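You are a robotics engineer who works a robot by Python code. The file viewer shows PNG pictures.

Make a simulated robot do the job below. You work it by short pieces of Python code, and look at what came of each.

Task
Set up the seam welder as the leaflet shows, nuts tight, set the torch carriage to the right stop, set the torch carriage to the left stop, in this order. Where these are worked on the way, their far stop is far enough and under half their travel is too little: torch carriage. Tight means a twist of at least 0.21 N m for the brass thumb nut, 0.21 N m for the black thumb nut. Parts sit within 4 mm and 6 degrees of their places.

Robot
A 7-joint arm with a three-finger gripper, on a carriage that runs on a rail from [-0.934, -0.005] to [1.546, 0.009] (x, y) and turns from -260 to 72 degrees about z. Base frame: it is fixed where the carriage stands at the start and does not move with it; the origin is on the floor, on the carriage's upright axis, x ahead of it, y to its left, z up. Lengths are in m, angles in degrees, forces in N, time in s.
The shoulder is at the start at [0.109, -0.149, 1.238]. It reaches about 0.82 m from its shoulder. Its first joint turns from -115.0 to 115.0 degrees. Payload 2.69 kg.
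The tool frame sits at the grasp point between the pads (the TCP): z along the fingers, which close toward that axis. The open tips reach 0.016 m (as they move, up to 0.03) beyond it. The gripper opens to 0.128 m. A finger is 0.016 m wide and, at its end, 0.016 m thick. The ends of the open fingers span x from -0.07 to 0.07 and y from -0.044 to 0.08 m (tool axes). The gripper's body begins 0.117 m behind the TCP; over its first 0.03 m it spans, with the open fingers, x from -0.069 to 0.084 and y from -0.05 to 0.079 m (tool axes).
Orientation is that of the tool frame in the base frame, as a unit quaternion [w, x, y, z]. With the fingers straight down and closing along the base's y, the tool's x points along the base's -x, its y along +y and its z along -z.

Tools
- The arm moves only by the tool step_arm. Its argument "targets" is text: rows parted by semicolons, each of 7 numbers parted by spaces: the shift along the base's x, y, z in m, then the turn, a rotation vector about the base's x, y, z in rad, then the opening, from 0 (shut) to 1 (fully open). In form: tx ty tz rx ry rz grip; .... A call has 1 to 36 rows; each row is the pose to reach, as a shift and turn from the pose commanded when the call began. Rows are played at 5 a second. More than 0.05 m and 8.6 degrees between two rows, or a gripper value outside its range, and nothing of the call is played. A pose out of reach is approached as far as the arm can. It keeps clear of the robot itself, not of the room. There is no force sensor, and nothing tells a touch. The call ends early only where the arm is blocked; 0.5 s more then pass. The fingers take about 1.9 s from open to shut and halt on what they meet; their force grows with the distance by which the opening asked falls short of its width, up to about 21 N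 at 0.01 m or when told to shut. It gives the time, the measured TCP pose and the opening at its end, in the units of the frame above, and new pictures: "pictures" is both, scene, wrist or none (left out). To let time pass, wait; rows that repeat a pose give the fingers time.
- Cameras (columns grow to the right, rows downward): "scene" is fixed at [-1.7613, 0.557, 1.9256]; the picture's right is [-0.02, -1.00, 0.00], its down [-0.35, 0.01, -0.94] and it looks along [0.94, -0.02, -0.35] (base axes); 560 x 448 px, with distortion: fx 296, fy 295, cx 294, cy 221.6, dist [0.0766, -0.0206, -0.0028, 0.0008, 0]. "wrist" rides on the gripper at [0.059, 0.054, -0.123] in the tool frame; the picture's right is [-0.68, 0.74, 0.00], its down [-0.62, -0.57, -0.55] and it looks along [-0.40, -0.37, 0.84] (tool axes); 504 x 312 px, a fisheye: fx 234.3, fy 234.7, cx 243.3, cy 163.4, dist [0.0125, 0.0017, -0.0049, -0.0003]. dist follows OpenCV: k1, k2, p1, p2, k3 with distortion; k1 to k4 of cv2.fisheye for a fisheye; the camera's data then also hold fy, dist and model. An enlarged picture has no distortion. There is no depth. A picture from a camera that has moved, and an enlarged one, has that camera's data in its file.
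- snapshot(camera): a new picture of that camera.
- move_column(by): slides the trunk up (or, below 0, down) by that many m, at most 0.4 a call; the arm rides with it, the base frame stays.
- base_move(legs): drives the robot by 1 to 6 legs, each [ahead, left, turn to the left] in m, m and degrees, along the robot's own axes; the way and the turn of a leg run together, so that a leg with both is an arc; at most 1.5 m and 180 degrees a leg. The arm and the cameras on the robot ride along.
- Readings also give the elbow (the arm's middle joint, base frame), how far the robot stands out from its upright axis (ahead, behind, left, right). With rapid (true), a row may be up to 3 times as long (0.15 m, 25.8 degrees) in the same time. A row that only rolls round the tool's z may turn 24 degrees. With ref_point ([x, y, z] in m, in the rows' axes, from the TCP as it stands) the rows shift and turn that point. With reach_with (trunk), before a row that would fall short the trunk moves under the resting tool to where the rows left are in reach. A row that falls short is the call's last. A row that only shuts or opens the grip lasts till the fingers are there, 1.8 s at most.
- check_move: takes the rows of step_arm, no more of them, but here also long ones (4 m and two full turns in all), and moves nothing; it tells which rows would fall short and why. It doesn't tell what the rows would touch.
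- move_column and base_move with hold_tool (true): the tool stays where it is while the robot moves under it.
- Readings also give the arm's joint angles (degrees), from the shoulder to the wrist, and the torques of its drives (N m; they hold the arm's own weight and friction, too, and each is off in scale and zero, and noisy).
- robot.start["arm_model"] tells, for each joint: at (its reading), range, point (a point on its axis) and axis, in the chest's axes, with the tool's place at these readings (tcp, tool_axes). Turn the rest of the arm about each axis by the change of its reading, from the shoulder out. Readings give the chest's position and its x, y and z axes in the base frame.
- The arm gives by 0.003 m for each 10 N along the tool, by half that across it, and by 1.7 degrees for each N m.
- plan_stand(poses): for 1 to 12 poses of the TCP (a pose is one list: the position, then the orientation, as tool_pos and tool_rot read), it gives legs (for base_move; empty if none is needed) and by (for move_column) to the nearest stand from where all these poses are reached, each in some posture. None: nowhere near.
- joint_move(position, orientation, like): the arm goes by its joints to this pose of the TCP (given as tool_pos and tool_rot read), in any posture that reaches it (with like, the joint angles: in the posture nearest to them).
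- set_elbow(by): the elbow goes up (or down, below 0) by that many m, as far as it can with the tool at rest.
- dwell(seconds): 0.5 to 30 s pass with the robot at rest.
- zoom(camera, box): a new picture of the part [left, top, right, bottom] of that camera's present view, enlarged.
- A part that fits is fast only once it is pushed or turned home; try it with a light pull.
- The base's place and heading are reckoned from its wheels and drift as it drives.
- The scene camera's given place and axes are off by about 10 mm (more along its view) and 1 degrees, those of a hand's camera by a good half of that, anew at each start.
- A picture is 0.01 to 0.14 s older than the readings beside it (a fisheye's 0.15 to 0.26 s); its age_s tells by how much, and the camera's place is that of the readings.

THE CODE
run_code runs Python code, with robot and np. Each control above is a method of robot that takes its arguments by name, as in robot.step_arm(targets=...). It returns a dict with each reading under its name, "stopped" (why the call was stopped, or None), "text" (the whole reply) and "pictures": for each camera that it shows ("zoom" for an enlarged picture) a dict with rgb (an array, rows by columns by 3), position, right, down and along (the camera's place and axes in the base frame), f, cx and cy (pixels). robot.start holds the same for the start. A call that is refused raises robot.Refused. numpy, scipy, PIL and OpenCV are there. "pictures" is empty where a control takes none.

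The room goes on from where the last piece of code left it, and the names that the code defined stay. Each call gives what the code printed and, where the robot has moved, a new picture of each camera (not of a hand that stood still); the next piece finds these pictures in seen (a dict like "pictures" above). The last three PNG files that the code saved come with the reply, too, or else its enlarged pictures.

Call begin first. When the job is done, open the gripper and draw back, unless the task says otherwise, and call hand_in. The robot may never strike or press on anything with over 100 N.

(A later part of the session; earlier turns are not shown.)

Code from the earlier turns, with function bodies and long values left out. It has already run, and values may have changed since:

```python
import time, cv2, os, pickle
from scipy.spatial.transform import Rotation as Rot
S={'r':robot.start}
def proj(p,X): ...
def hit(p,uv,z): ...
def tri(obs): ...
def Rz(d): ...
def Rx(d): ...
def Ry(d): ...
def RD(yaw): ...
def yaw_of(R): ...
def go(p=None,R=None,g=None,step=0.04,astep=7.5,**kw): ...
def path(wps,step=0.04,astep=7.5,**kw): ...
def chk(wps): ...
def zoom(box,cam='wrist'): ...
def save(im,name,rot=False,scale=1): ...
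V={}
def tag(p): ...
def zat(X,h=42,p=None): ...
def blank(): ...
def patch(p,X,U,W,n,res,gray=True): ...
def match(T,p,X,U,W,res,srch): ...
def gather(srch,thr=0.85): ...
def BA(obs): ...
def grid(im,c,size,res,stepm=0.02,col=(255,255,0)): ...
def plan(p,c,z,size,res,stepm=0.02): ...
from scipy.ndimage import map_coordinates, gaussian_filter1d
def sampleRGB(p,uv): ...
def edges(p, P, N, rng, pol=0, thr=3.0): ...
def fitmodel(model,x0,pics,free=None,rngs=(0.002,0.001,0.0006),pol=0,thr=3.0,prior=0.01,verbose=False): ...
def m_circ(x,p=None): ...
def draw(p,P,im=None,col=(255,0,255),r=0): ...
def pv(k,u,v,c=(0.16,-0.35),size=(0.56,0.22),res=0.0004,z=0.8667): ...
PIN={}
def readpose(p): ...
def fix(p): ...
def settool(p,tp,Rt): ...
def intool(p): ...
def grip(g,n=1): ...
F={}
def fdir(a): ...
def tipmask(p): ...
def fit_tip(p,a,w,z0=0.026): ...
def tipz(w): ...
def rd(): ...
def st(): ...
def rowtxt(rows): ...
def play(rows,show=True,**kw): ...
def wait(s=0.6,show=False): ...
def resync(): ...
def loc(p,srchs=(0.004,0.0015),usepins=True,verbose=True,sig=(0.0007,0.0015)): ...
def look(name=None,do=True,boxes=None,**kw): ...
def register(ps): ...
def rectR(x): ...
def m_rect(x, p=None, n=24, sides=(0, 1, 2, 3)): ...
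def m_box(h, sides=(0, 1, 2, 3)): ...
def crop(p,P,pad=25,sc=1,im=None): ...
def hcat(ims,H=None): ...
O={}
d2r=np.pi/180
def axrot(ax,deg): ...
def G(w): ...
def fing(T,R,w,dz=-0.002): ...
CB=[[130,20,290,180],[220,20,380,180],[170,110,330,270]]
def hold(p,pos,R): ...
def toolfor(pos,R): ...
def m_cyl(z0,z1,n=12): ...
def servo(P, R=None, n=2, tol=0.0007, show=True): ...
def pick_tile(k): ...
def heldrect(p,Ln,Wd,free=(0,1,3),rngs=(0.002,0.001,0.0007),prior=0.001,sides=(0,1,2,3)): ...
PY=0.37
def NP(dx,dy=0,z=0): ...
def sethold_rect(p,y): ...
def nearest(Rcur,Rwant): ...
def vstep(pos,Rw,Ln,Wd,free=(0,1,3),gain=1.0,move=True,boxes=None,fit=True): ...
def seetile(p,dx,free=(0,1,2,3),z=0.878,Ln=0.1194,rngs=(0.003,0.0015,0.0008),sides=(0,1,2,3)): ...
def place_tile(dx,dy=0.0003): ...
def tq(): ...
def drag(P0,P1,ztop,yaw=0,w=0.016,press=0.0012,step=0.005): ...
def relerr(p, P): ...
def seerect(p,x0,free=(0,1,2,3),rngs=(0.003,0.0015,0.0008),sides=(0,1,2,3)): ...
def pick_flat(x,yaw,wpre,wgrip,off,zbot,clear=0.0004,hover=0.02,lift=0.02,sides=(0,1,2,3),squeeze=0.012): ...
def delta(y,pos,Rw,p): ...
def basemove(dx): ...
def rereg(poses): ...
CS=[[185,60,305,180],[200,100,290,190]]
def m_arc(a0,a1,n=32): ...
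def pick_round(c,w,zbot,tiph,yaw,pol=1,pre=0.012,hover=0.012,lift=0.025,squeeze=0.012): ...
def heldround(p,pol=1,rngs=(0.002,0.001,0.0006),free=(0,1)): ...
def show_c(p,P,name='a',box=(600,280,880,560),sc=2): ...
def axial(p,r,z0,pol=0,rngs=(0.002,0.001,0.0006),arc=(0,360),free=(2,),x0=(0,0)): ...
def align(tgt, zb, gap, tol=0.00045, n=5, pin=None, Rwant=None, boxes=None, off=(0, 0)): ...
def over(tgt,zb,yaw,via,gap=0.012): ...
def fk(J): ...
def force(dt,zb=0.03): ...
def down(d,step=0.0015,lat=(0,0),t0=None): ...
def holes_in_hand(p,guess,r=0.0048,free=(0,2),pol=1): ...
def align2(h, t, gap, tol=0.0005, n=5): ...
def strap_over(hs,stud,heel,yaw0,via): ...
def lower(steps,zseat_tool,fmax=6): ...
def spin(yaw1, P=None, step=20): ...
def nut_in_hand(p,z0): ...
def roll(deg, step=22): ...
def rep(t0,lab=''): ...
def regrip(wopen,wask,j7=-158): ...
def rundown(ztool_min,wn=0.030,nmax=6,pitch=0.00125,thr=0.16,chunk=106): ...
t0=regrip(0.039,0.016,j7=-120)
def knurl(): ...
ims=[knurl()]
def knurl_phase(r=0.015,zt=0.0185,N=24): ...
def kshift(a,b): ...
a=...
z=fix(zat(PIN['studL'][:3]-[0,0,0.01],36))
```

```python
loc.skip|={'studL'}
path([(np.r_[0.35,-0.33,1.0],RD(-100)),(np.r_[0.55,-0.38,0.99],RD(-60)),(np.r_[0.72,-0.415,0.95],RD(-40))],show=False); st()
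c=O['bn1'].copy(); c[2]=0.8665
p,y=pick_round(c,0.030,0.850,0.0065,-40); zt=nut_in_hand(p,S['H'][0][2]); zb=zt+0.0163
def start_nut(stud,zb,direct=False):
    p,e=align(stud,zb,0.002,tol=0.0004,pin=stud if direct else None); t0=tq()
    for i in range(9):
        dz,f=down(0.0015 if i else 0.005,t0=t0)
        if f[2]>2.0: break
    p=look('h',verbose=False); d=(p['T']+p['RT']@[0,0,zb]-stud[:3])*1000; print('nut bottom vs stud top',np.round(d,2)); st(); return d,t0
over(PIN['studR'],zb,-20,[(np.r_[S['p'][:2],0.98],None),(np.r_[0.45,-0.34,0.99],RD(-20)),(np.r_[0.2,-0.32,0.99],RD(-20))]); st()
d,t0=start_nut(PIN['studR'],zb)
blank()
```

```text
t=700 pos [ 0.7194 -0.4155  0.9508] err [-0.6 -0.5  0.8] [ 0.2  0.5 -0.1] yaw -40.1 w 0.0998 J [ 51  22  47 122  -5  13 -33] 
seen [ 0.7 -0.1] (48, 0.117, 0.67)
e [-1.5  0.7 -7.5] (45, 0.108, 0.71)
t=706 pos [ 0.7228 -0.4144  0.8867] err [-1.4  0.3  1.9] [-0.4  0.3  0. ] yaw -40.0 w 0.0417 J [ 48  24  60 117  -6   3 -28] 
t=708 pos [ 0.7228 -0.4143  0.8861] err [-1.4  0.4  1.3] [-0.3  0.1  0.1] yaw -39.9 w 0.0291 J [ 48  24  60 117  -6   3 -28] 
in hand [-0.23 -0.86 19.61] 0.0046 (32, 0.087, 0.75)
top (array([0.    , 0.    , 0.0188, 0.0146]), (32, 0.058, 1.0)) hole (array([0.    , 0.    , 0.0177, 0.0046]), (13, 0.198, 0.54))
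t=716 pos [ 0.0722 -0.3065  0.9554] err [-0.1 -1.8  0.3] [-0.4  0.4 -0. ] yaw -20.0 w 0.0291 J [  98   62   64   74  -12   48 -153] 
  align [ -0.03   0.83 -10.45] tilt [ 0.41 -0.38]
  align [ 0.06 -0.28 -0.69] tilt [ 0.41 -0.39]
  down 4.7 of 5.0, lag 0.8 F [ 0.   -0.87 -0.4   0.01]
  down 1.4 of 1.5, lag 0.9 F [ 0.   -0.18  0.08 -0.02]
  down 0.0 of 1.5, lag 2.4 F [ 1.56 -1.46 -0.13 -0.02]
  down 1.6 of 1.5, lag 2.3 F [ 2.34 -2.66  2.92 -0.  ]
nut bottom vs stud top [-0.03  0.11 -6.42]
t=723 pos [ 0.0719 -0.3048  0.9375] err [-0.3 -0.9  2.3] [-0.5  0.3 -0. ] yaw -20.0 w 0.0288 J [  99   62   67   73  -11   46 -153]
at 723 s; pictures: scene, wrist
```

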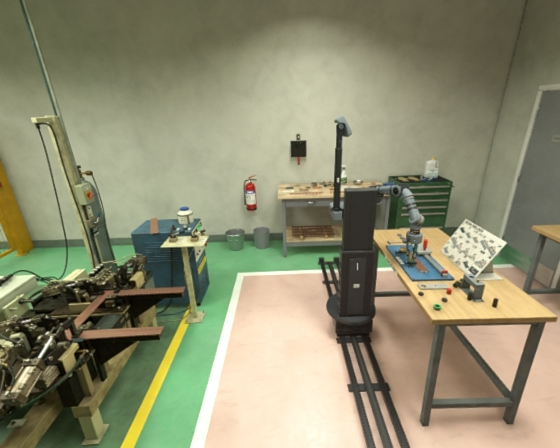

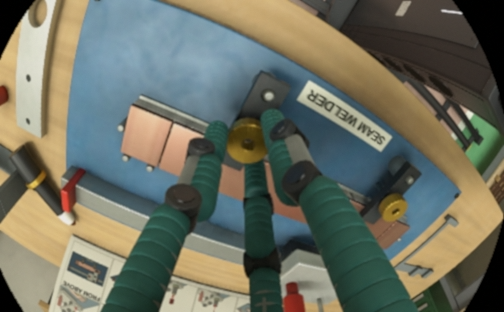

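```python
def first_stroke(t0):
    go(S['p']+np.r_[force(tq()-t0)[:2]*0.00015,0],show=False)
    while True:
        d=min(105,162-S['r']['joint angles'][6])
        if d<15: break
        roll(d); go(S['p']+[0,0,-0.0004],show=False); wait(0.5); rep(t0,'turn')
    t1=tq(); z0=rd()[0][2]; go(S['p']+[0,0,0.0035],step=0.001,show=False); wait(); f=rep(t1,'pull'); dz=rd()[0][2]-z0
    go(S['p']+[0,0,-0.003],step=0.001,show=False); return f[2]<-4 and dz<0.0015
def rundown(n,zmin,wn=0.030,pitch=0.00125):
    for s in range(n):
        t0=regrip(wn+0.009,wn-0.005)
        d=160-S['r']['joint angles'][6]
        for k in range(2):
            roll(d/2)
            if S['p'][2]-pitch*d/720>zmin: go(S['p']+[0,0,-pitch*d/720],show=False)
        wait(0.5); rep(t0,'s%d'%s)
ok=first_stroke(t0); print('engaged',ok)
if ok:
    rundown(5,0.9297)
    p=look('h',verbose=False); zt=nut_in_hand(p,0.018); print('nut top',(p['T']+p['RT']@[0,0,zt]))
blank()
```

```text
turn z 937.2 xy [-0.6 -0.9] F [ 0.23 -0.26 -0.74] tw 0.01 t7 -0.12 lag 0.2 w 0.0288 J [ 91  70  71  63 -15  53 -50]
turn z 935.4 xy [-1.6  0.2] F [-1.81 -2.89 -1.32] tw -0.04 t7 -0.06 lag 0.1 w 0.0288 J [ 85  77  75  53 -16  61  52]
turn z 935.1 xy [-1.7  0.4] F [ 0.09 -0.2  -2.26] tw -0.04 t7 -0.06 lag 0.2 w 0.0288 J [ 79  83  80  41 -19  69 153]
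pull z 935.1 xy [-1.7  0.4] F [ 0.39  0.89 -8.68] tw 0.03 t7 -0.08 lag 0.2 w 0.0288 J [ 79  83  80  41 -19  69 153]
engaged True
s0 z 933.4 xy [-1.  -0.2] F [ 0.39 -0.07 -3.64] tw 0.07 t7 -0.14 lag 0.1 w 0.0288 J [ 80  83  82  40 -18  68 151]
s1 z 935.7 xy [-1.5 -0.1] F [1.08 0.35 0.74] tw 0.09 t7 -0.12 lag 0.2 w 0.0286 J [ 80  83  83  39 -18  68 151]
s2 z 931.8 xy [-1.3  0.3] F [-1.93  0.27 -6.02] tw 0.07 t7 -0.11 lag 0.1 w 0.029 J [ 81  82  80  44 -18  66 151]
s3 z 933.2 xy [-0.2 -0.8] F [ 0.52  0.02 -0.92] tw 0.01 t7 -0.04 lag 0.4 w 0.0296 J [ 80  82  79  43 -19  68 151]
s4 z 931.4 xy [-1.6 -1. ] F [ 0.26  0.03 -3.48] tw 0.16 t7 -0.20 lag -0.0 w 0.0297 J [ 81  82  77  45 -18  67 151]
top (array([0.    , 0.    , 0.0195, 0.0146]), (32, 0.029, 0.97)) hole (array([0.    , 0.    , 0.0204, 0.0046]), (31, 0.061, 0.77))
nut top [ 0.0721 -0.3046  0.9122]
at 792 s; pictures: scene, wrist
```

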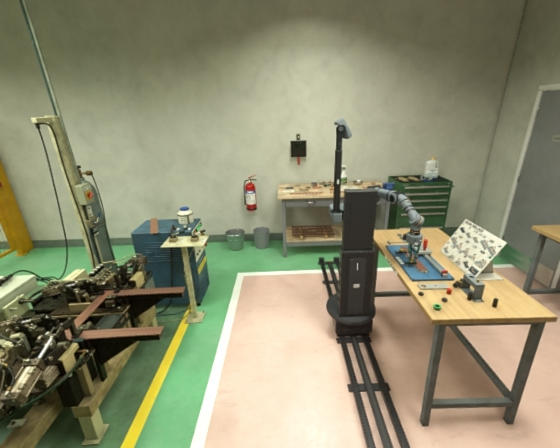

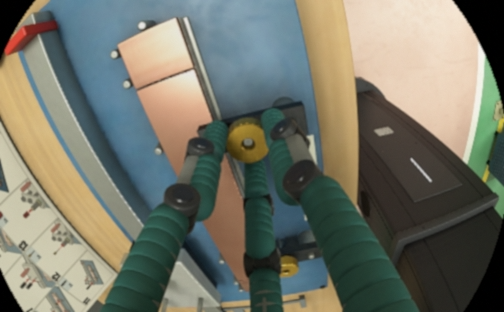

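```python
def tighten(wn=0.030,zt=0.0185,nmax=24,goal=0.42,stepd=5,r=0.015,j7=-120,watch=True):
    t0=regrip(wn+0.009,wn-0.014,j7=j7); wait(); a=knurl_phase(r,zt) if watch else None; out=[]
    for i in range(nmax):
        roll(stepd); wait(0.5); tw=tq()[6]-t0[6]; lag=np.degrees(Rot.from_matrix(rd()[1].T@S['R']).as_rotvec()[2]); sl=0
        if watch: b=knurl_phase(r,zt); sl=kshift(a,b); a=b
        out.append('%.2f/%.1f/%.1f'%(tw,lag,sl))
        if tw>goal: break
    print('twist/lag/slip:',' '.join(out)); return tw
tw=tighten(zt=0.019)
blank()
```

```text
twist/lag/slip: -0.02/0.0/-4.8 0.18/0.5/2.5 0.20/0.1/3.0 0.27/0.7/-1.5 0.36/0.4/-0.8 0.38/0.8/-0.2 0.41/0.6/-0.5 0.41/0.5/0.0 0.48/1.0/4.0
at 808 s; pictures: scene, wrist
```

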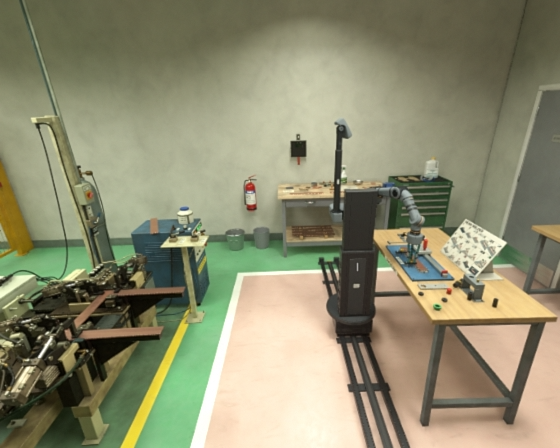

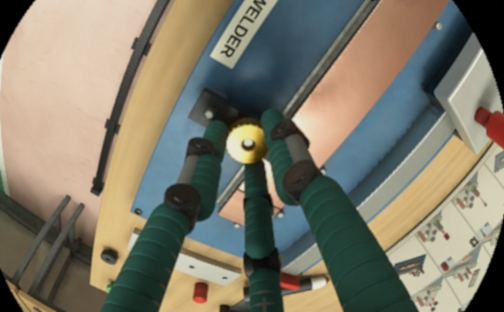

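```python
grip(G(0.040)); go(S['p']+[0,0,0.04],step=0.01,show=False); loc.skip|={'studR'}
path([(np.r_[0.2,-0.34,1.08],RD(-47.7),1.0),(np.r_[0.55,-0.36,1.12],RD(-47.7))],show=False)
basemove(-0.585)
ps=rereg([((0.05,-0.35,1.09),RD(-30)),((0.16,-0.36,1.10),RD(-10)),((0.30,-0.40,1.10),RD(-47.7)),((0.33,-0.46,1.10),RD(-100))])
KC=ps
for k in('cs1','cs2'):
    x=fitmodel(m_circ,np.r_[{'cs1':[0.290,-0.4285],'cs2':[0.2905,-0.490]}[k],0.980,0.003],ps+[V['c11'],V['c0']],pol=0,rngs=(0.003,0.002,0.001,0.0006)); print(k,x,fitmodel.info); PIN[k]=x
save(hcat([crop(q,np.vstack([m_circ(PIN[k])[0] for k in('cs1','cs2')]),60) for q in ps[1:]],450),'a')
```

```text
[-0.1186, 0.002, 0.6] None
loc n=29+4 res 0.08 d [ 0.67 -0.52 -0.03] [ 0.04  0.07 -0.05]
loc n=28+7 res 0.12 d [ 0.82 -1.12 -0.86] [0.08 0.11 0.09]
loc n=31+4 res 0.11 d [ 0.66 -0.34 -0.64] [-0.01  0.04 -0.07]
loc n=34+5 res 0.12 d [ 1.4   0.17 -0.25] [-0.02  0.03 -0.02]
register rot [0.0217 0.0656 0.0092] b [ 0.0266 -0.6656 -0.4448] sd [0.3118 0.4787 0.3235]
cmd offset [ 1.2642  0.1681 -0.1948] [-0.0817  0.0733 -0.0454]
cs1 [ 0.2895 -0.4294  0.9781  0.0025] (153, 0.186, 0.52)
cs2 [ 0.2895 -0.4908  0.9797  0.0032] (121, 0.3, 0.39)
at 827 s; pictures: scene, wrist, a.png
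```

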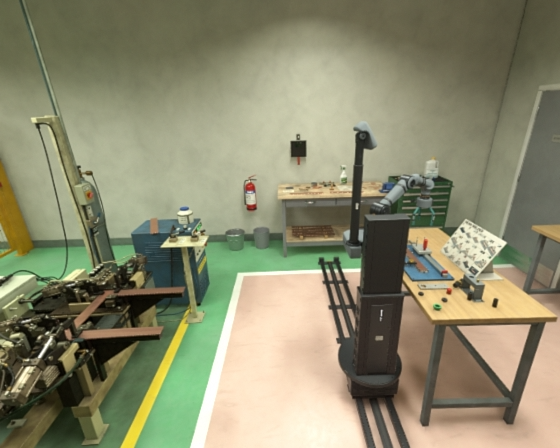

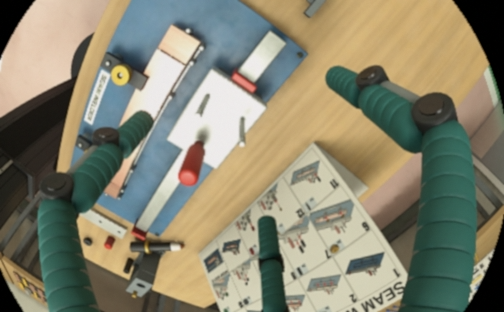

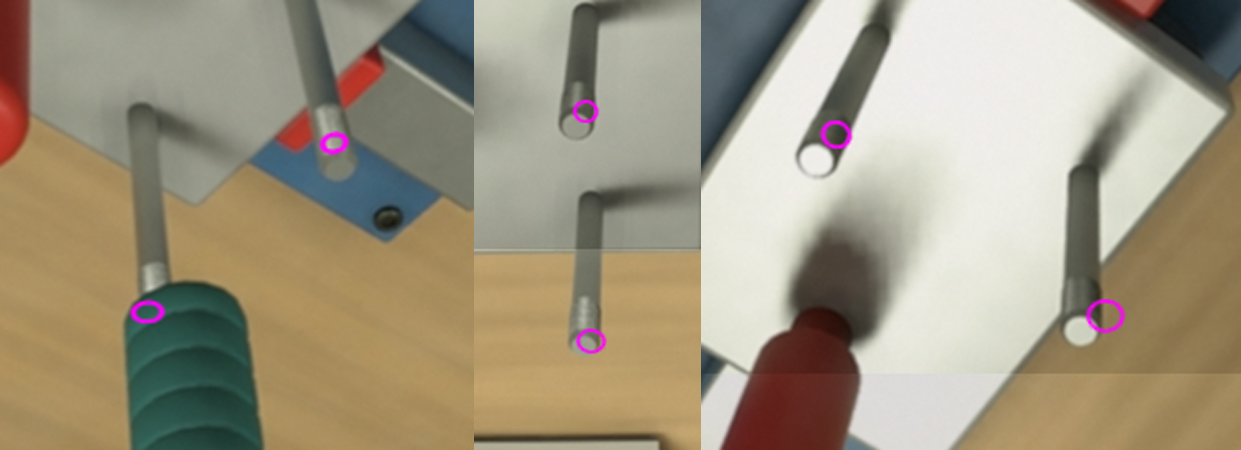

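```python
Pold=np.vstack([m_circ(PIN[k])[0] for k in('cs1','cs2')])
def uncrop(q,P,pad,H,uv):
    a=proj(q,P); l,t=np.maximum(a.min(0)-pad,0).astype(int); r_,b=(a.max(0)+pad).astype(int); s=(b-t)/H
    return (q,(l+(uv[0]+0.5)*s-0.5,t+(uv[1]+0.5)*s-0.5))
X1,e=tri([uncrop(ps[1],Pold,60,450,(337,163)),uncrop(ps[2],Pold,60,450,(101,125)),uncrop(ps[3],Pold,60,450,(116,160))]); print(X1,e)
X2,e=tri([uncrop(ps[2],Pold,60,450,(110,345)),uncrop(ps[3],Pold,60,450,(380,330))]); print(X2,e)
X2[2]=X1[2]
for k,X in(('cs1',X1),('cs2',X2)):
    y=fitmodel(m_cyl(0.93,0.965),np.r_[X,0.0039],ps+[V['c11'],V['c0']],free=[0,1],rngs=(0.002,0.001,0.0006)); print(k,'shaft',y,fitmodel.info)
    x=fitmodel(m_circ,np.r_[y[:3],0.003],ps[2:]+[V['c11']],free=[0,1,2],pol=-1,rngs=(0.0015,0.001,0.0006)); print(k,x,fitmodel.info); PIN[k]=x; O[k]=y
B1,e=tri([uncrop(ps[1],Pold,60,450,(143,108)),uncrop(ps[2],Pold,60,450,(116,198)),uncrop(ps[3],Pold,60,450,(383,173))]); print('base of cs2',B1,e)
O['car']=fitmodel(m_rect,[0.25,-0.459,B1[2],PY*d2r,0,0,0.13,0.09],ps[1:]+[V['c11']],free=[0,1,2,6,7],rngs=(0.008,0.004,0.002,0.001)); print(O['car'],fitmodel.info)
O['handle']=fitmodel(m_cyl(0.96,1.0),[0.21,-0.457,1.0,0.012],ps+[V['c11'],V['c0']],free=[0,1,3],rngs=(0.008,0.004,0.002,0.001)); print(O['handle'],fitmodel.info)
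P=np.vstack([m_circ(PIN[k])[0] for k in('cs1','cs2')]+[m_rect(O['car'])[0]]+[m_circ(np.r_[O['handle'][:2],z,O['handle'][3]])[0] for z in(1.0,1.01)])
save(hcat([crop(q,P,20) for q in ps[2:]],550),'a')
```

```text
[ 0.2874 -0.4285  0.9872] [0.0003 0.0002 0.0002]
[ 0.2881 -0.4862  0.9883] [0.0001 0.0001]
cs1 shaft [ 0.2877 -0.4286  0.9872  0.0039] (144, 0.242, 0.44)
cs1 [ 0.2876 -0.4284  0.9879  0.003 ] (129, 0.16, 0.7)
cs2 shaft [ 0.288  -0.4866  0.9872  0.0039] (144, 0.277, 0.38)
cs2 [ 0.2881 -0.4862  0.9887  0.003 ] (99, 0.046, 0.8)
base of cs2 [ 0.2882 -0.4858  0.9129] [0.0004 0.0005 0.0003]
[ 0.2573 -0.4578  0.9134  0.0065  0.      0.      0.126   0.0909] (308, 0.142, 0.62)
[ 0.216  -0.4587  1.      0.0127] (142, 0.046, 0.9)
at 827 s; pictures: a.png
```

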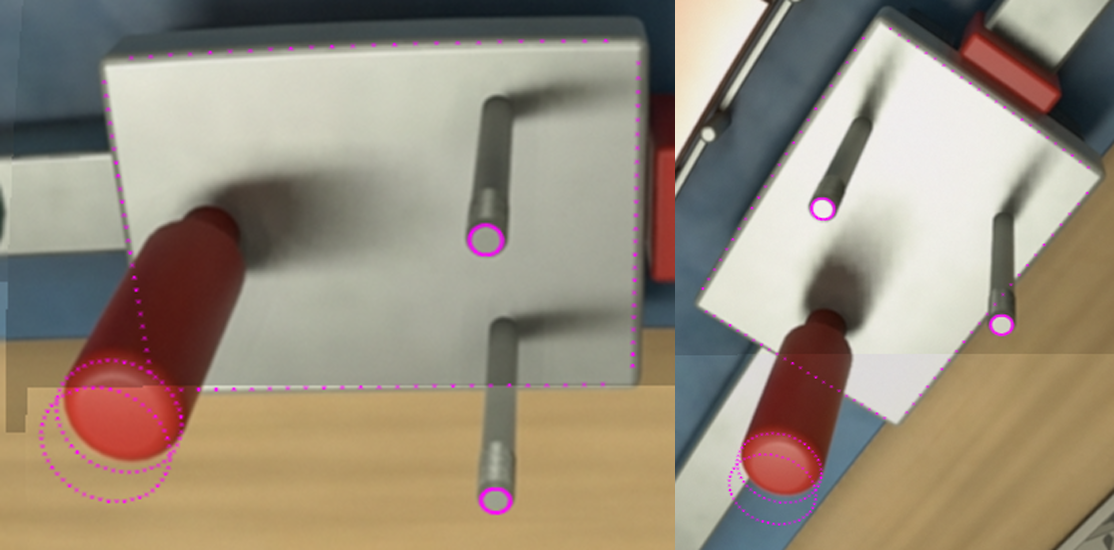

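```python
loc.skip|={'cs1','cs2'}
path([((0.1,-0.40,1.10),RD(-47.7)),((-0.24,-0.42,1.06),Rx(10)@RD(-47.7))],show=False); wait(show=True); h0=look('h0')
go((-0.28,-0.45,1.05),RD(25),show=False); wait(show=True); h1=look('h1')
go((-0.22,-0.42,1.05),RD(-130),show=False); wait(show=True); h2=look('h2')
go((-0.25,-0.32,1.0),Rx(15)@RD(-47.7),show=False); wait(show=True); h3=look('h3')
save(np.hstack([plan(q,(-0.24,-0.42),0.86,(0.36,0.44),0.0005) for q in(h0,h2)]),'a')
```

```text
t=832 pos [-0.2399 -0.4204  1.0605] err [ 0.1 -0.4  0.5] [-0.3  0.1 -0.2] yaw -47.5 w 0.1277 J [ 62  66  43  90 -25  64 -93] 
loc n=17+0 res 0.09 d [-0.18  0.35  0.3 ] [-0.02  0.04 -0.04]
t=835 pos [-0.2799 -0.4517  1.0505] err [ 0.1 -1.7  0.5] [ 0.  -0.1  0.1] yaw 25.1 w 0.1277 J [  73   59   42   94  -13   51 -170] 
loc n=22+1 res 0.11 d [0.85 0.46 0.61] [0.03 0.05 0.04]
t=840 pos [-0.2211 -0.4207  1.0501] err [-1.1 -0.7  0.1] [ 0.   0.3 -0. ] yaw -130.0 w 0.1277 J [ 51  81  41  97 -13  49 -14] 
loc: too few 2
t=843 pos [-0.2518 -0.3215  1.0001] err [-1.8 -1.5  0.1] [-0.1  0.2 -0.1] yaw -46.9 w 0.1277 J [ 61  76  46 106 -29  46 -86] 
loc n=6+0 res 0.10 d [ 1.3   0.39 -0.25] [-0.05  0.02  0.05]
at 843 s; pictures: scene, wrist, a.png
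```

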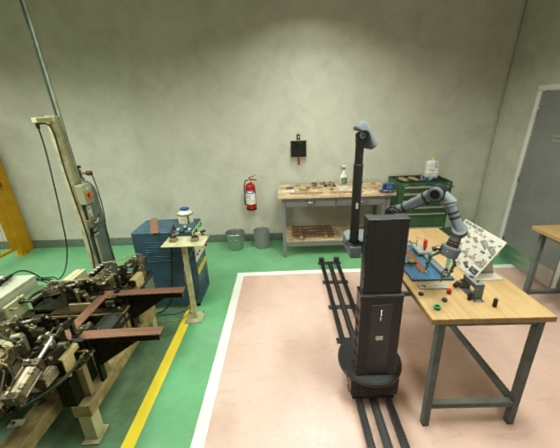

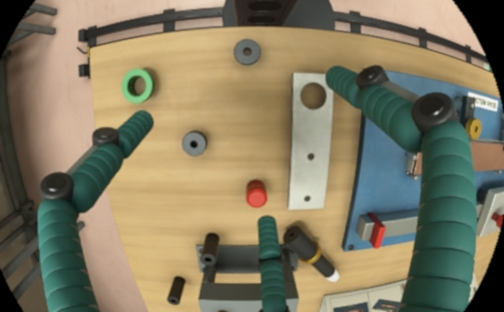

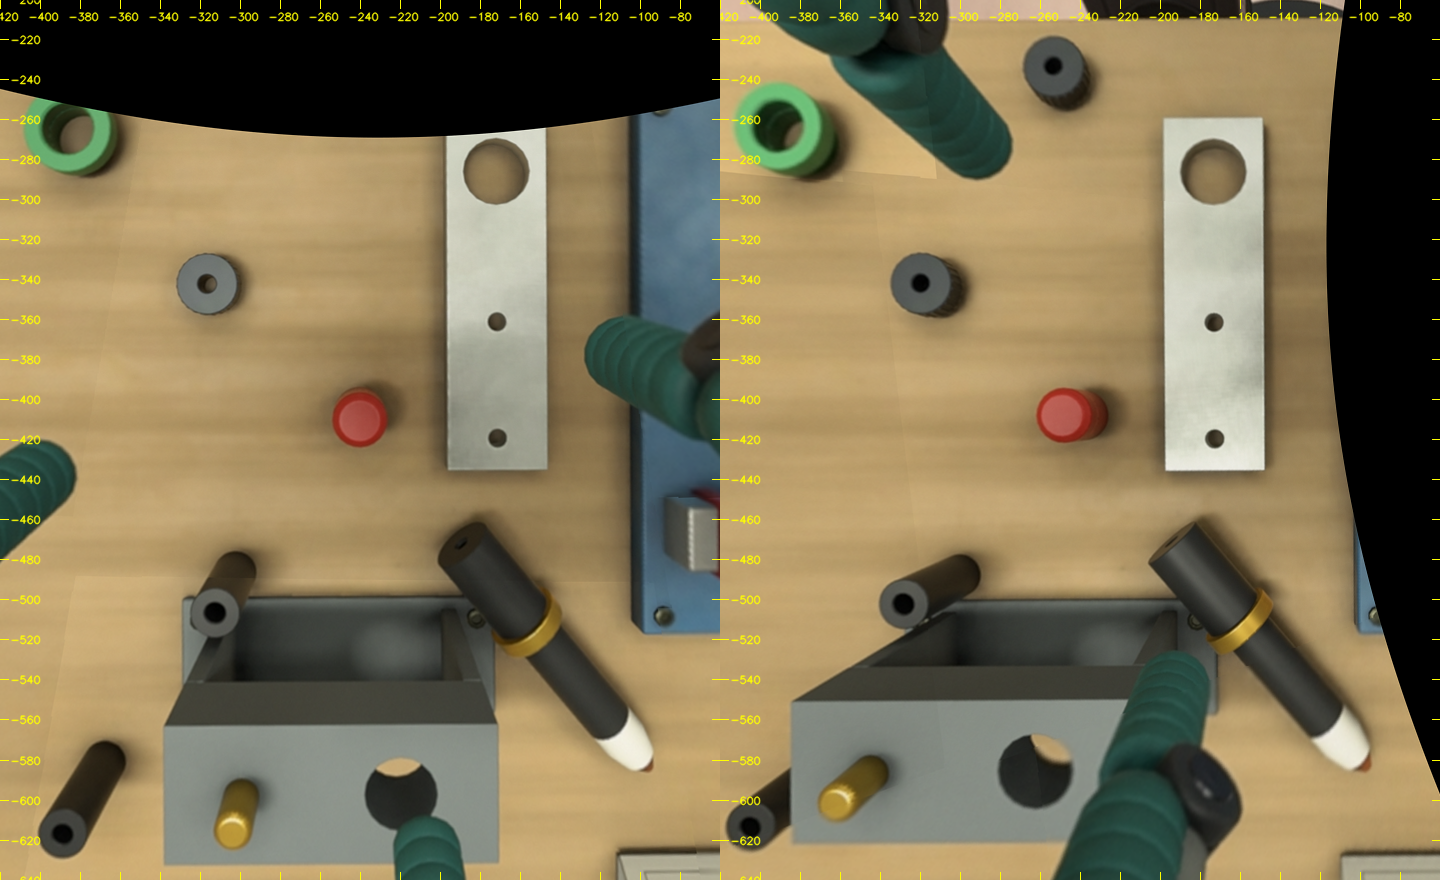

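```python
HH=[h0,h1,h2,h3]
def pv2(q,u,v): return (q,proj(q,[-0.24+(u-359.5)*0.0005,-0.42-(v-439.5)*0.0005,0.86]))
pts=dict(sl1=((215,612),(903,603)),sl2=((63,833),(750,826)),kn1=((207,284),(921,283)),cap=((360,419),(1063,415)),el=((232,830),(837,803)),hole=((401,794),(1035,771)),stTL=((164,726),(791,702)),stBL=((164,864),(791,843)),
 h1=((497,322),(1214,322)),h2=((497,438),(1214,438)),hbig=((496,172),(1213,172)),bush=((68,130),(777,127)),ttip=((652,770),(1367,768)),tback=((461,543),(1172,541)),stbase=((184,599),(900,600)))
for k,(a,b) in pts.items():
    X,e=tri([pv2(h0,*a),pv2(h2,b[0]-720,b[1])]); O[k]=X; print(k,X,np.round(e[0]*1000,1))
O['kn2']=hit(*pv2(h2,1053-720,66),O['kn1'][2])
for k,r,pol in(('sl1',0.0046,1),('sl2',0.0046,1),('kn1',0.0046,1),('kn2',0.0046,1),('h1',0.0047,1),('h2',0.0047,1),('hbig',0.0165,1),('bush',0.014,1),('hole',0.014,1),('cap',0.009,-1),('el',0.0045,-1)):
    O[k]=fitmodel(m_circ,np.r_[O[k][:3],r],HH,pol=pol,rngs=(0.002,0.0012,0.0007)); print(k,O[k],fitmodel.info)
for k,z0,z1,r in(('sl1',0.87,0.895,0.01),('sl2',0.86,0.895,0.01),('cap',0.855,0.87,0.012),('el',O['el'][2]-0.015,O['el'][2]-0.004,0.0065)):
    print(k,'shaft',fitmodel(m_cyl(z0,z1),np.r_[O[k][:3],r],HH,free=[3],rngs=(0.003,0.0015,0.0008)),fitmodel.info)
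print('bush outer',fitmodel(m_circ,np.r_[O['bush'][:3],0.021],HH,free=[3]),fitmodel.info)
O['arm']=fitmodel(m_rect,[-0.172,-0.347,0.86,np.pi/2,0,0,0.176,0.05],HH,free=[0,1,2,3,6,7],rngs=(0.003,0.0015,0.0008)); print(O['arm'],np.degrees(O['arm'][3]),fitmodel.info)
blank()
```

```text
sl1 [-0.3034 -0.4889  0.9017] 0.3
sl2 [-0.3701 -0.5857  0.9012] 0.2
kn1 [-0.3146 -0.3432  0.868 ] 0.4
cap [-0.2401 -0.4072  0.8837] 0.7
el [-0.2828 -0.5312  0.9722] 0.4
hole [-0.2258 -0.5301  0.9564] 0.3
stTL [-0.3101 -0.5066  0.9557] 0.5
stBL [-0.3099 -0.5551  0.9561] 0.3
h1 [-0.1723 -0.3616  0.8641] 0.3
h2 [-0.1723 -0.4188  0.8642] 0.3
hbig [-0.1728 -0.2875  0.864 ] 0.3
bush [-0.3797 -0.2701  0.8744] 0.5
ttip [-0.0977 -0.5793  0.8688] 0.1
tback [-0.1915 -0.4677  0.8737] 0.3
stbase [-0.3267 -0.4984  0.8646] 0.5
sl1 [-0.3039 -0.4895  0.9002  0.0048] (192, 0.129, 0.58)
sl2 [-0.3708 -0.5867  0.9002  0.0045] (192, 0.147, 0.62)
kn1 [-0.3149 -0.3427  0.8667  0.0048] (176, 0.152, 0.57)
kn2 [-0.2507 -0.2372  0.8674  0.0042] (123, 0.12, 0.74)
h1 [-0.1719 -0.3611  0.8617  0.0046] (178, 0.088, 0.81)
h2 [-0.1716 -0.4189  0.8618  0.0045] (180, 0.082, 0.82)
hbig [-0.1724 -0.2863  0.862   0.0164] (172, 0.138, 0.6)
bush [-0.3804 -0.2681  0.8724  0.0126] (121, 0.13, 0.66)
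hole [-0.2262 -0.5307  0.9555  0.0128] (119, 0.104, 0.66)
cap [-0.2402 -0.4073  0.8836  0.0095] (171, 0.06, 0.85)
el [-0.2827 -0.5309  0.9725  0.0048] (134, 0.108, 0.72)
sl1 shaft [-0.3039 -0.4895  0.9002  0.0106] (83, 0.201, 0.49)
sl2 shaft [-0.3708 -0.5867  0.9002  0.0106] (88, 0.142, 0.66)
cap shaft [-0.2402 -0.4073  0.8836  0.0128] (91, 0.109, 0.68)
el shaft [-0.2827 -0.5309  0.9725  0.0064] (72, 0.208, 0.46)
bush outer [-0.3804 -0.2681  0.8724  0.0202] (91, 0.199, 0.52)
[-0.1719 -0.3473  0.8614  1.576   0.      0.      0.1751  0.0496] 90.30020288419156 (304, 0.055, 0.78)
at 843 s; pictures: none, as the robot has not moved
```

```python
ims=[]
for g in (0.5,0.2):
    q=F[g]; d=fdir(330)
    im=patch(q,d*0.04+[0,0,-0.035],d,np.array([0,0,1.]),(330,470),0.0003,False).copy()
    for r_ in range(0,90,10): u=int((r_/1000-0.04)/0.0003+164.5); cv2.line(im,(u,0),(u,8),(255,255,0),1); cv2.putText(im,str(r_),(u-6,20),0,0.35,(255,255,0),1)
    for z_ in range(-100,40,10): v=int((z_/1000+0.035)/0.0003+234.5); cv2.line(im,(0,v),(8,v),(255,255,0),1); cv2.putText(im,str(z_),(10,v+4),0,0.35,(255,255,0),1)
    ims.append(im)
O['stand']=fitmodel(m_rect,[-0.25,-0.531,0.956,0.004,0,0,0.12,0.049],HH,free=[0,1,2,3,6,7],rngs=(0.004,0.002,0.001)); print(O['stand'],fitmodel.info)
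z=fix(zat(np.array([-0.25,-0.51,0.89]),70,p=S['last'] if 'T' in S['last'] else fix(S['last']))); settool(z,h3['T'],h3['RT'])
save(hcat(ims+[z['rgb']],520),'a')
```

```text
[-0.2507 -0.5312  0.9546  0.006   0.      0.      0.1198  0.0498] (291, 0.064, 0.73)
at 843 s; pictures: a.png
```

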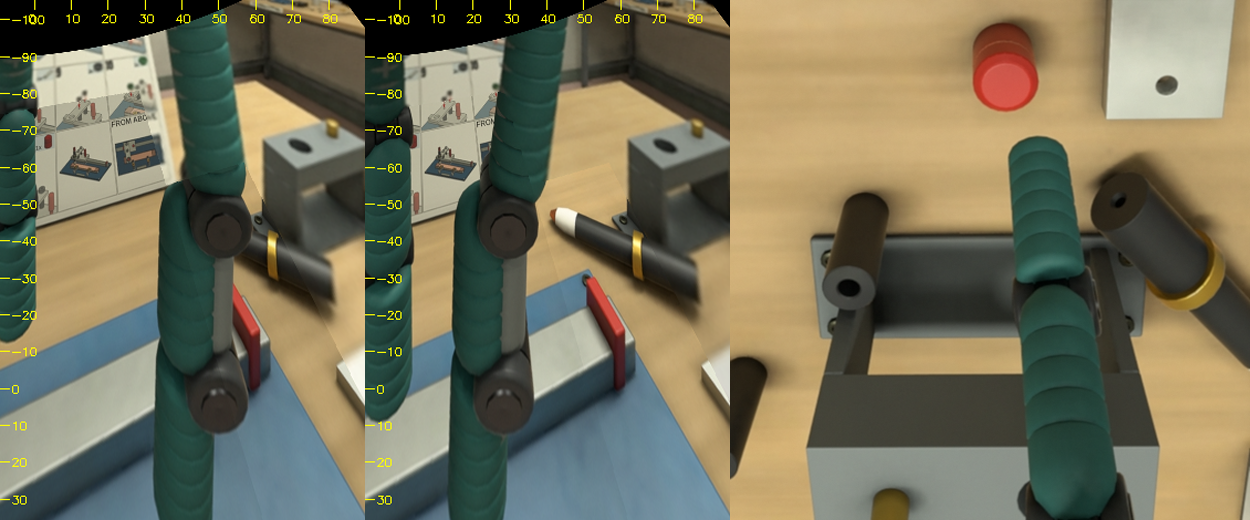

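```python
c=O['sl1'].copy(); c[2]=0.901; zt_=0.850+0.012+tipz(0.022)
path([(np.r_[-0.312,-0.45,1.02],RD(-90),G(0.044)),(np.r_[-0.312,-0.489,1.005],None)],show=False); grip(G(0.044)); wait()
p=look('h'); y=fitmodel(m_circ,c,[p],free=[0,1],pol=1,rngs=(0.003,0.0015,0.0008)); print(y,fitmodel.info)
off=np.array([-0.008,0.0005,0]); t0=tq()
go(S['p']+relerr(p,np.r_[y[:2],0.945]+off),step=0.008,show=False); wait(show=True); print(force(tq()-t0))
p=look('h'); y=fitmodel(m_circ,y,[p],free=[0,1],pol=1,rngs=(0.003,0.0015,0.0008)); e=relerr(p,np.r_[y[:2],zt_]+off); print(y,fitmodel.info,e*1000)
go(S['p']+e*[0.8,0.8,1],step=0.005,show=False); wait(show=True); print(force(tq()-t0))
p=look('h',do=False,boxes=CB); save(p['rgb'][150:750,450:1050],'a')
```

```text
loc n=4+0 res 0.16 d [ 0.06  0.56 -0.85] [0.03 0.02 0.01]
[-0.3045 -0.4899  0.901   0.0048] (48, 0.073, 0.85)
t=849 pos [-0.3126 -0.4899  0.9439] err [ 0.1 -0.3  0.7] [0.2 0.  0. ] yaw -90.0 w 0.0443 J [ 72  60  65  73 -13  49 -54] 
[-0.09 -0.36 -0.13  0.02]
loc: too few 1
[-0.3047 -0.4896  0.901   0.0048] (48, 0.118, 0.69) [ -0.098    0.8033 -53.125 ]
t=852 pos [-0.3119 -0.4895  0.8914] err [ 0.9 -0.6  1.3] [0.2 0.  0. ] yaw -90.0 w 0.0443 J [ 73  59  73  70 -12  44 -53] 
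[-0.12 -0.41 -0.21  0.02]
at 852 s; pictures: scene, wrist, a.png
```

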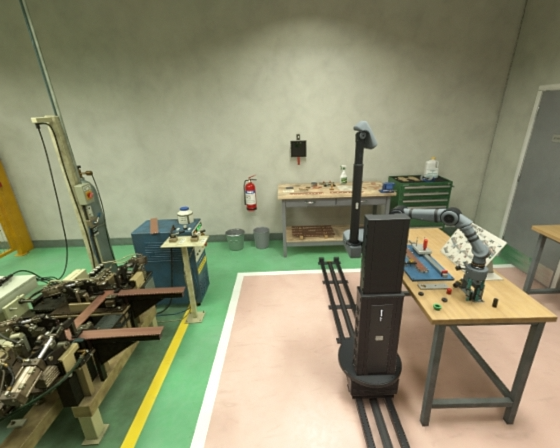

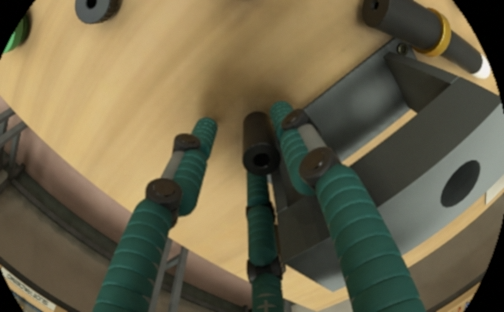

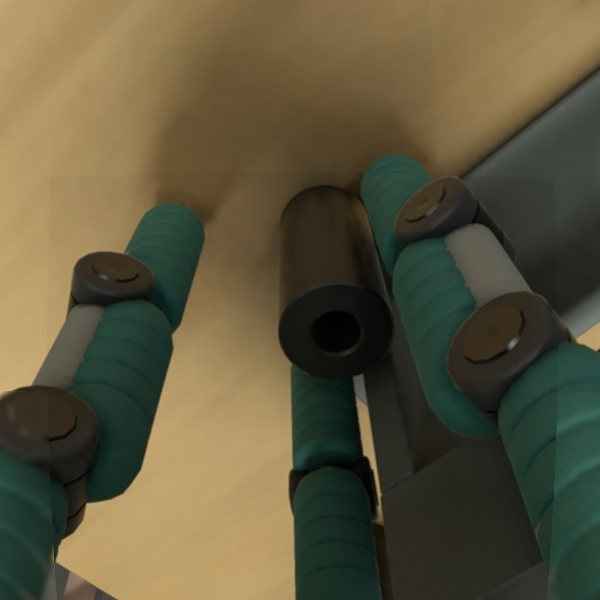

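```python
for w in (0.038,0.033,0.028,0.024): grip(G(w),2)
grip(G(0.010),3); wait(show=True); print(force(tq()-t0))
go(S['p']+[-0.003,0.01,0.01],step=0.004,show=False); go(S['p']+[0,0.02,0.06],step=0.015,show=False); wait()
p=look('h',do=False,boxes=CS+CB)
xt=axial(p,0.0046,-0.010,1,rngs=(0.003,0.0015,0.0006)); print('hole',xt,axial(p,0.0046,xt[0][2],1,free=(0,1)))
xb=axial(p,0.0108,xt[0][2]+0.051,0,arc=(-10,90)); print('bottom',xb)
zb=xb[0][2]; q=intool(p); show_c(q,np.vstack([m_circ(xt[0])[0],m_circ(xb[0])[0]]),box=(600,300,880,640),sc=1.5);
```

```text
t=857 pos [-0.312  -0.4896  0.8913] err [ 0.8 -0.7  1.2] [0.2 0.  0. ] yaw -90.0 w 0.0212 J [ 73  59  73  70 -12  44 -53] 
[-0.12 -0.54 -0.66  0.01]
hole (array([ 0.    ,  0.    , -0.0081,  0.0046]), (31, 0.108, 0.97)) (array([ 0.0001, -0.0001, -0.0081,  0.0046]), (31, 0.036, 1.0))
bottom (array([0.    , 0.    , 0.04  , 0.0108]), (29, 0.031, 1.0))
at 860 s; pictures: scene, wrist, a.png
```

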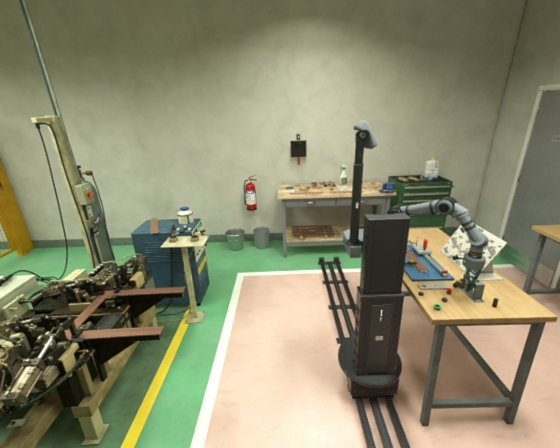

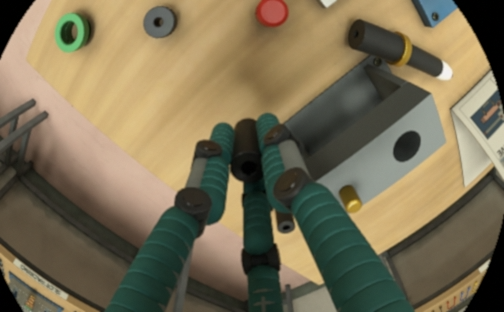

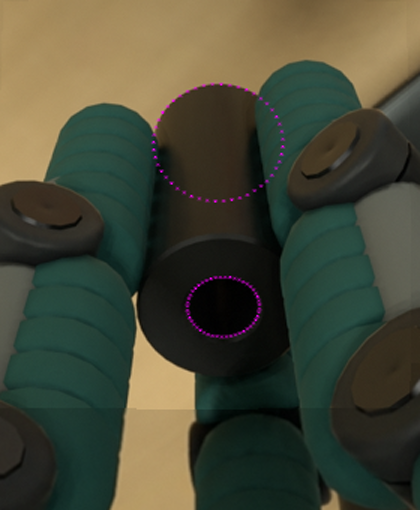

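```python
zb=0.0408
over(PIN['cs2'],zb,-90,[(np.r_[S['p'][:2],1.06],None),(np.r_[0.0,-0.40,1.08],None),(np.r_[0.25,-0.46,1.08],None)],gap=0.025); st()
p,e=align(PIN['cs2'],zb,0.025,pin=PIN['cs2'],n=1)
p,e=align(PIN['cs2'],zb,0.002)
f=lower([0.007,0.015,0.02,0.02],0.9135+zb)
p=look('h'); print('bottom',p['T']+p['RT']@[0,0,zb]); save(p['rgb'][100:700,450:1050],'a')
```

```text
t=866 pos [ 0.2896 -0.4881  1.0535] err [ 1.5 -2.  -1. ] [0.2 0.  0. ] yaw -90.0 w 0.0212 J [ 27  38  53  69 -18  68   8] 
  align [0.42 0.62 0.32] tilt [-0.16 -0.02]
  align [  0.44   0.65 -22.67] tilt [-0.17 -0.03]
  align [ 0.28  0.21 -0.15] tilt [-0.18 -0.01]
  down 6.5 of 7.0, lag 0.2 F [-0.06  0.11  0.01  0.01]
  down 14.0 of 15.0, lag 1.2 F [-0.05 -0.12 -0.04  0.01]
  down 21.2 of 20.0, lag 0.0 F [-0.22 -0.25 -0.11  0.01]
  down 20.3 of 20.0, lag -0.3 F [ 0.03 -0.12 -0.55  0.02]
  down 14.8 of 15.3, lag 0.2 F [ 0.11 -0.01  1.06  0.02]
  down 0.1 of 0.8, lag 0.9 F [ 0.23 -0.15  2.38  0.03]
  left to seat 0.4
loc n=13+3 res 0.11 d [-0.28  0.31  0.84] [-0.04  0.04  0.01]
bottom [ 0.2878 -0.4861  0.9147]
at 885 s; pictures: scene, wrist, a.png
```

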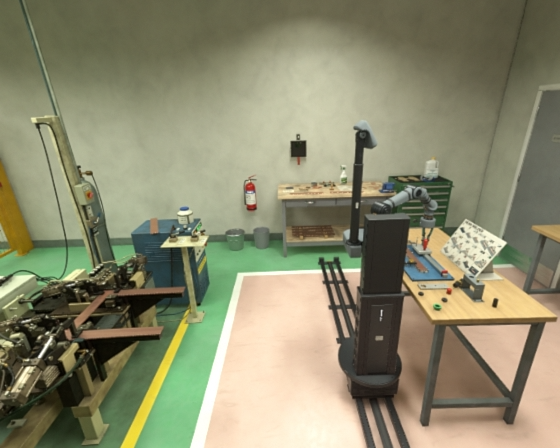

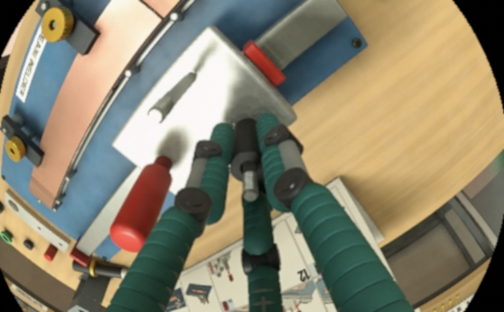

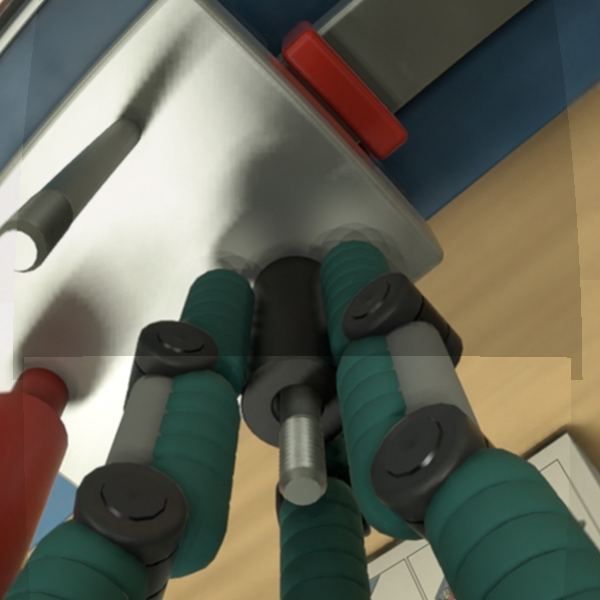

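```python
grip(G(0.023),2); grip(G(0.032)); go(S['p']+[0,0,0.11],step=0.015,show=False)
path([(np.r_[0.0,-0.40,1.08],None),(np.r_[-0.33,-0.52,1.05],RD(-90))],show=False); st()
r=chk([(np.r_[-0.371,-0.587,1.0],None),(np.r_[-0.374,-0.59,0.895],None)])
```

```text
t=892 pos [-0.331  -0.5218  1.0493] err [-1.  -1.8 -0.7] [ 0.2 -0.1  0.2] yaw -89.8 w 0.0322 J [ 78  52  57  64 -20  70 -59] 
every row is in reach
at 892 s; pictures: scene, wrist
```

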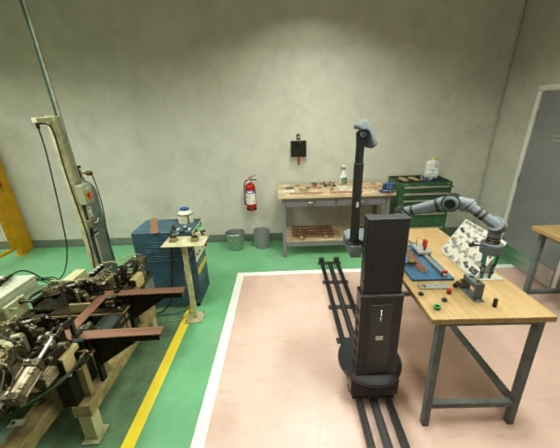

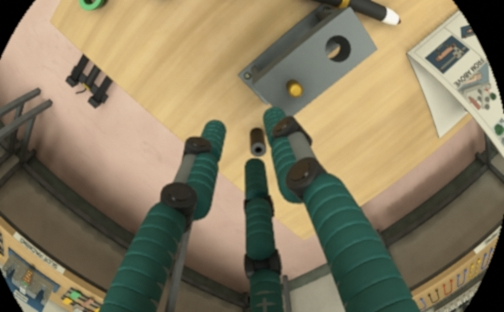

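```python
go(np.r_[-0.371,-0.587,1.0],show=False)
c=O['sl2'].copy(); c[2]=0.900
p,y=pick_round(c,0.022,0.850,0.022,-90,lift=0.03)
assert 0.019<S['r']['gripper_width']<0.024
p=look('h',do=False,boxes=CS+CB)
xt=axial(p,0.0046,S['H'][0][2],1,rngs=(0.003,0.0015,0.0006)); print('hole',xt,axial(p,0.0046,xt[0][2],1,free=(0,1)))
xb=axial(p,0.0108,xt[0][2]+0.049,0,arc=(-10,90)); print('bottom',xb, axial(p,0.0108,xb[0][2],0,arc=(-30,110),free=(0,1)))
zb=xb[0][2]+0.0012
over(PIN['cs1'],zb,-90,[(np.r_[S['p'][:2],1.06],None),(np.r_[0.0,-0.40,1.09],None),(np.r_[0.25,-0.42,1.09],None)],gap=0.02); st()
p,e=align(PIN['cs1'],zb,0.002)
f=lower([0.007,0.015,0.02,0.02],0.914+zb)
p=look('h'); print('bottom',p['T']+p['RT']@[0,0,zb]); save(p['rgb'][100:700,450:1050],'a',scale=0.8)
```

```text
seen [-0.  -0.6] (46, 0.136, 0.7)
e [  0.3  -0.7 -25.6] (47, 0.093, 0.79)
t=900 pos [-0.371  -0.5873  0.902 ] err [-0.8 -0.8  0.8] [0.3 0.2 0. ] yaw -90.0 w 0.0336 J [107  15  90  26 -22  76 -52] 
t=903 pos [-0.371  -0.5873  0.9019] err [-0.8 -0.8  0.7] [0.3 0.2 0. ] yaw -90.0 w 0.0206 J [107  15  90  26 -22  76 -52] 
in hand [0.66 0.3  1.9 ] 0.0045 (46, 0.048, 0.91)
hole (array([0.    , 0.    , 0.0031, 0.0046]), (29, 0.142, 0.69)) (array([ 0.0002, -0.0002,  0.0031,  0.0046]), (29, 0.029, 0.93))
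bottom (array([0.    , 0.    , 0.0514, 0.0108]), (32, 0.067, 1.0)) (array([ 0.0001, -0.0001,  0.0514,  0.0108]), (28, 0.01, 1.0))
t=911 pos [ 0.2875 -0.4294  1.059 ] err [-0.1 -1.  -1.5] [0.2 0.3 0. ] yaw -90.0 w 0.0206 J [ 14  51  46  80 -17  63  10] 
  align [  0.12   0.32 -17.44] tilt [-0.09 -0.28]
  align [ 1.12 -0.31 -0.82] tilt [-0.09 -0.27]
  align [ 0.16 -0.24  0.23] tilt [-0.08 -0.26]
  down 6.3 of 7.0, lag 0.4 F [-0.15  0.13  0.26  0.  ]
  down 15.8 of 15.0, lag -0.4 F [-0.01  0.16 -0.1   0.01]
  down 19.1 of 20.0, lag 0.5 F [-0.13 -0.03 -0.68  0.03]
  down 21.0 of 20.0, lag -0.5 F [ 0.09 -0.13 -0.62  0.02]
  down 11.3 of 13.3, lag 1.4 F [ 0.07 -0.15 -0.96  0.03]
  down 0.1 of 2.0, lag 3.3 F [-0.25  0.33  3.13  0.  ]
  left to seat 1.9
loc n=11+2 res 0.13 d [ 0.89  0.6  -1.06] [ 0.01 -0.01 -0.01]
bottom [ 0.2876 -0.4291  0.9148]
at 930 s; pictures: scene, wrist, a.png
```

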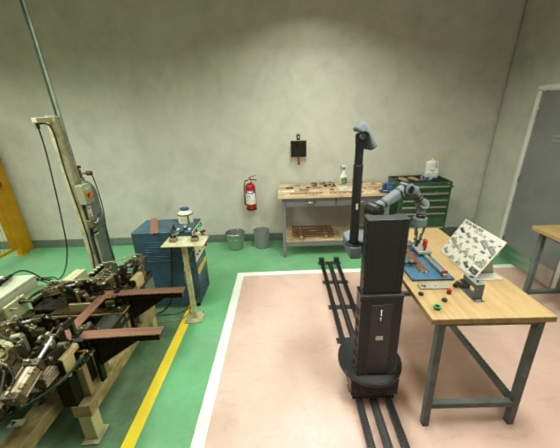

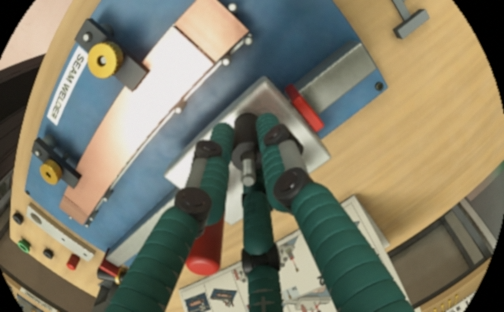

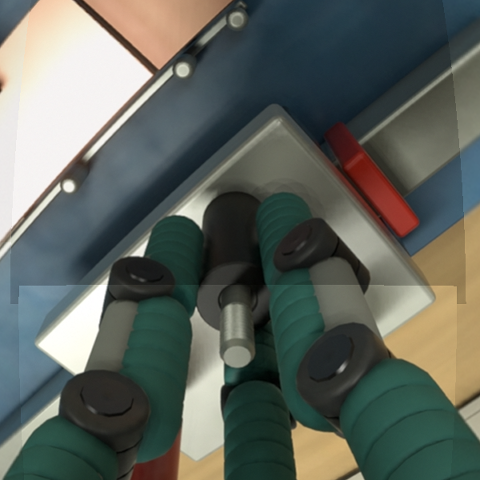

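```python
go(S['p']+[0,0,0.001],show=False); grip(G(0.023),2); grip(G(0.032)); go(S['p']+[0,0,0.09],step=0.015,show=False); grip(G(0.084)); wait(); p=look('h')
for k in('cs1','cs2'):
    print(k,fitmodel(m_circ,PIN[k],[p],free=[0,1],pol=-1,rngs=(0.002,0.001,0.0006))-PIN[k],fitmodel.info)
x=O['arm'].copy(); x[2]=0.862; yaw=np.degrees(x[3])-180
path([(np.r_[0.1,-0.40,1.08],None),(np.r_[-0.17,-0.35,1.02],RD(yaw))],show=False); st()
y=pick_flat(x,yaw,0.084,0.072,-RD(yaw)[:2,1]*0.012,0.850,clear=0.0015,hover=0.03)
p=look('h',do=False); hc=S['H'][0]; ax_=S['H'][1][:,0]; print(S['H'])
hs=holes_in_hand(p,[hc-ax_*0.0138,hc-ax_*0.0716],r=0.0046,free=(0,1))
hbig=fitmodel(m_circ,np.r_[hc+ax_*0.061,0.0164],[intool(p)],free=[0,1],pol=1); print(hbig*1000,fitmodel.info)
save(draw(intool(p),np.vstack([m_circ(np.r_[h,0.0046])[0] for h in hs]+[m_circ(hbig)[0]]))[0:800,350:1150],'a',scale=0.8)
```

```text
loc n=26+3 res 0.13 d [-0.53  0.25 -0.47] [-0.1  -0.05  0.01]
cs1 [-0.     -0.0001  0.      0.    ] (48, 0.048, 1.0)
cs2 [-0.     -0.0001  0.      0.    ] (48, 0.043, 0.98)
t=938 pos [-0.1695 -0.3516  1.0191] err [ 0.5 -1.6 -0.9] [-0.   0.2 -0.3] yaw -90.0 w 0.0835 J [ 34  99  38 110 -10  37 -52] 
seen [-0.1 -1.6] 0.1 (92, 0.28, 0.48)
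e [ -0.2  -0.3 -17.3] (85, 0.092, 0.53)
t=944 pos [-0.1827 -0.3469  0.8791] err [ 0.9 -0.6 -0.1] [ 0.2  0.2 -0.3] yaw -90.0 w 0.0835 J [ 35 100  62 104  -5  17 -48] 
dtq [-0.16  0.   -0.28  0.05 -0.01  0.   -0.02]
t=947 pos [-0.1826 -0.3468  0.8792] err [ 1.  -0.5 -0. ] [0.1 0.1 0.1] yaw -89.6 w 0.0716 J [ 35 100  62 104  -5  17 -48] 
held [-0.0006  0.0115  0.0172] (72, 0.035, 0.64)
t=949 pos [-0.1846 -0.3471  0.8999] err [-1.  -0.8  0.7] [0.1 0.2 0. ] yaw -89.7 w 0.0716 J [ 35 100  58 105  -6  19 -49] 
in hand: d [-0.66  0.39 -1.45] [0.13 0.31 0.01] (81, 0.05, 0.88)
(array([-0.0002,  0.0108,  0.0186]), array([[ 1.    , -0.0033,  0.0071],
       [-0.0033, -1.    , -0.0022],
       [ 0.0071,  0.0022, -1.    ]]))
  hole [-14.23  10.4   18.53   4.6 ] (37, 0.049, 0.84)
  hole [-72.03  10.88  18.12   4.6 ] (48, 0.036, 1.0)
  spacing 57.80
[60.8379 10.4834 19.0625 16.4   ] (48, 0.106, 0.79)
at 949 s; pictures: scene, wrist, a.png
```

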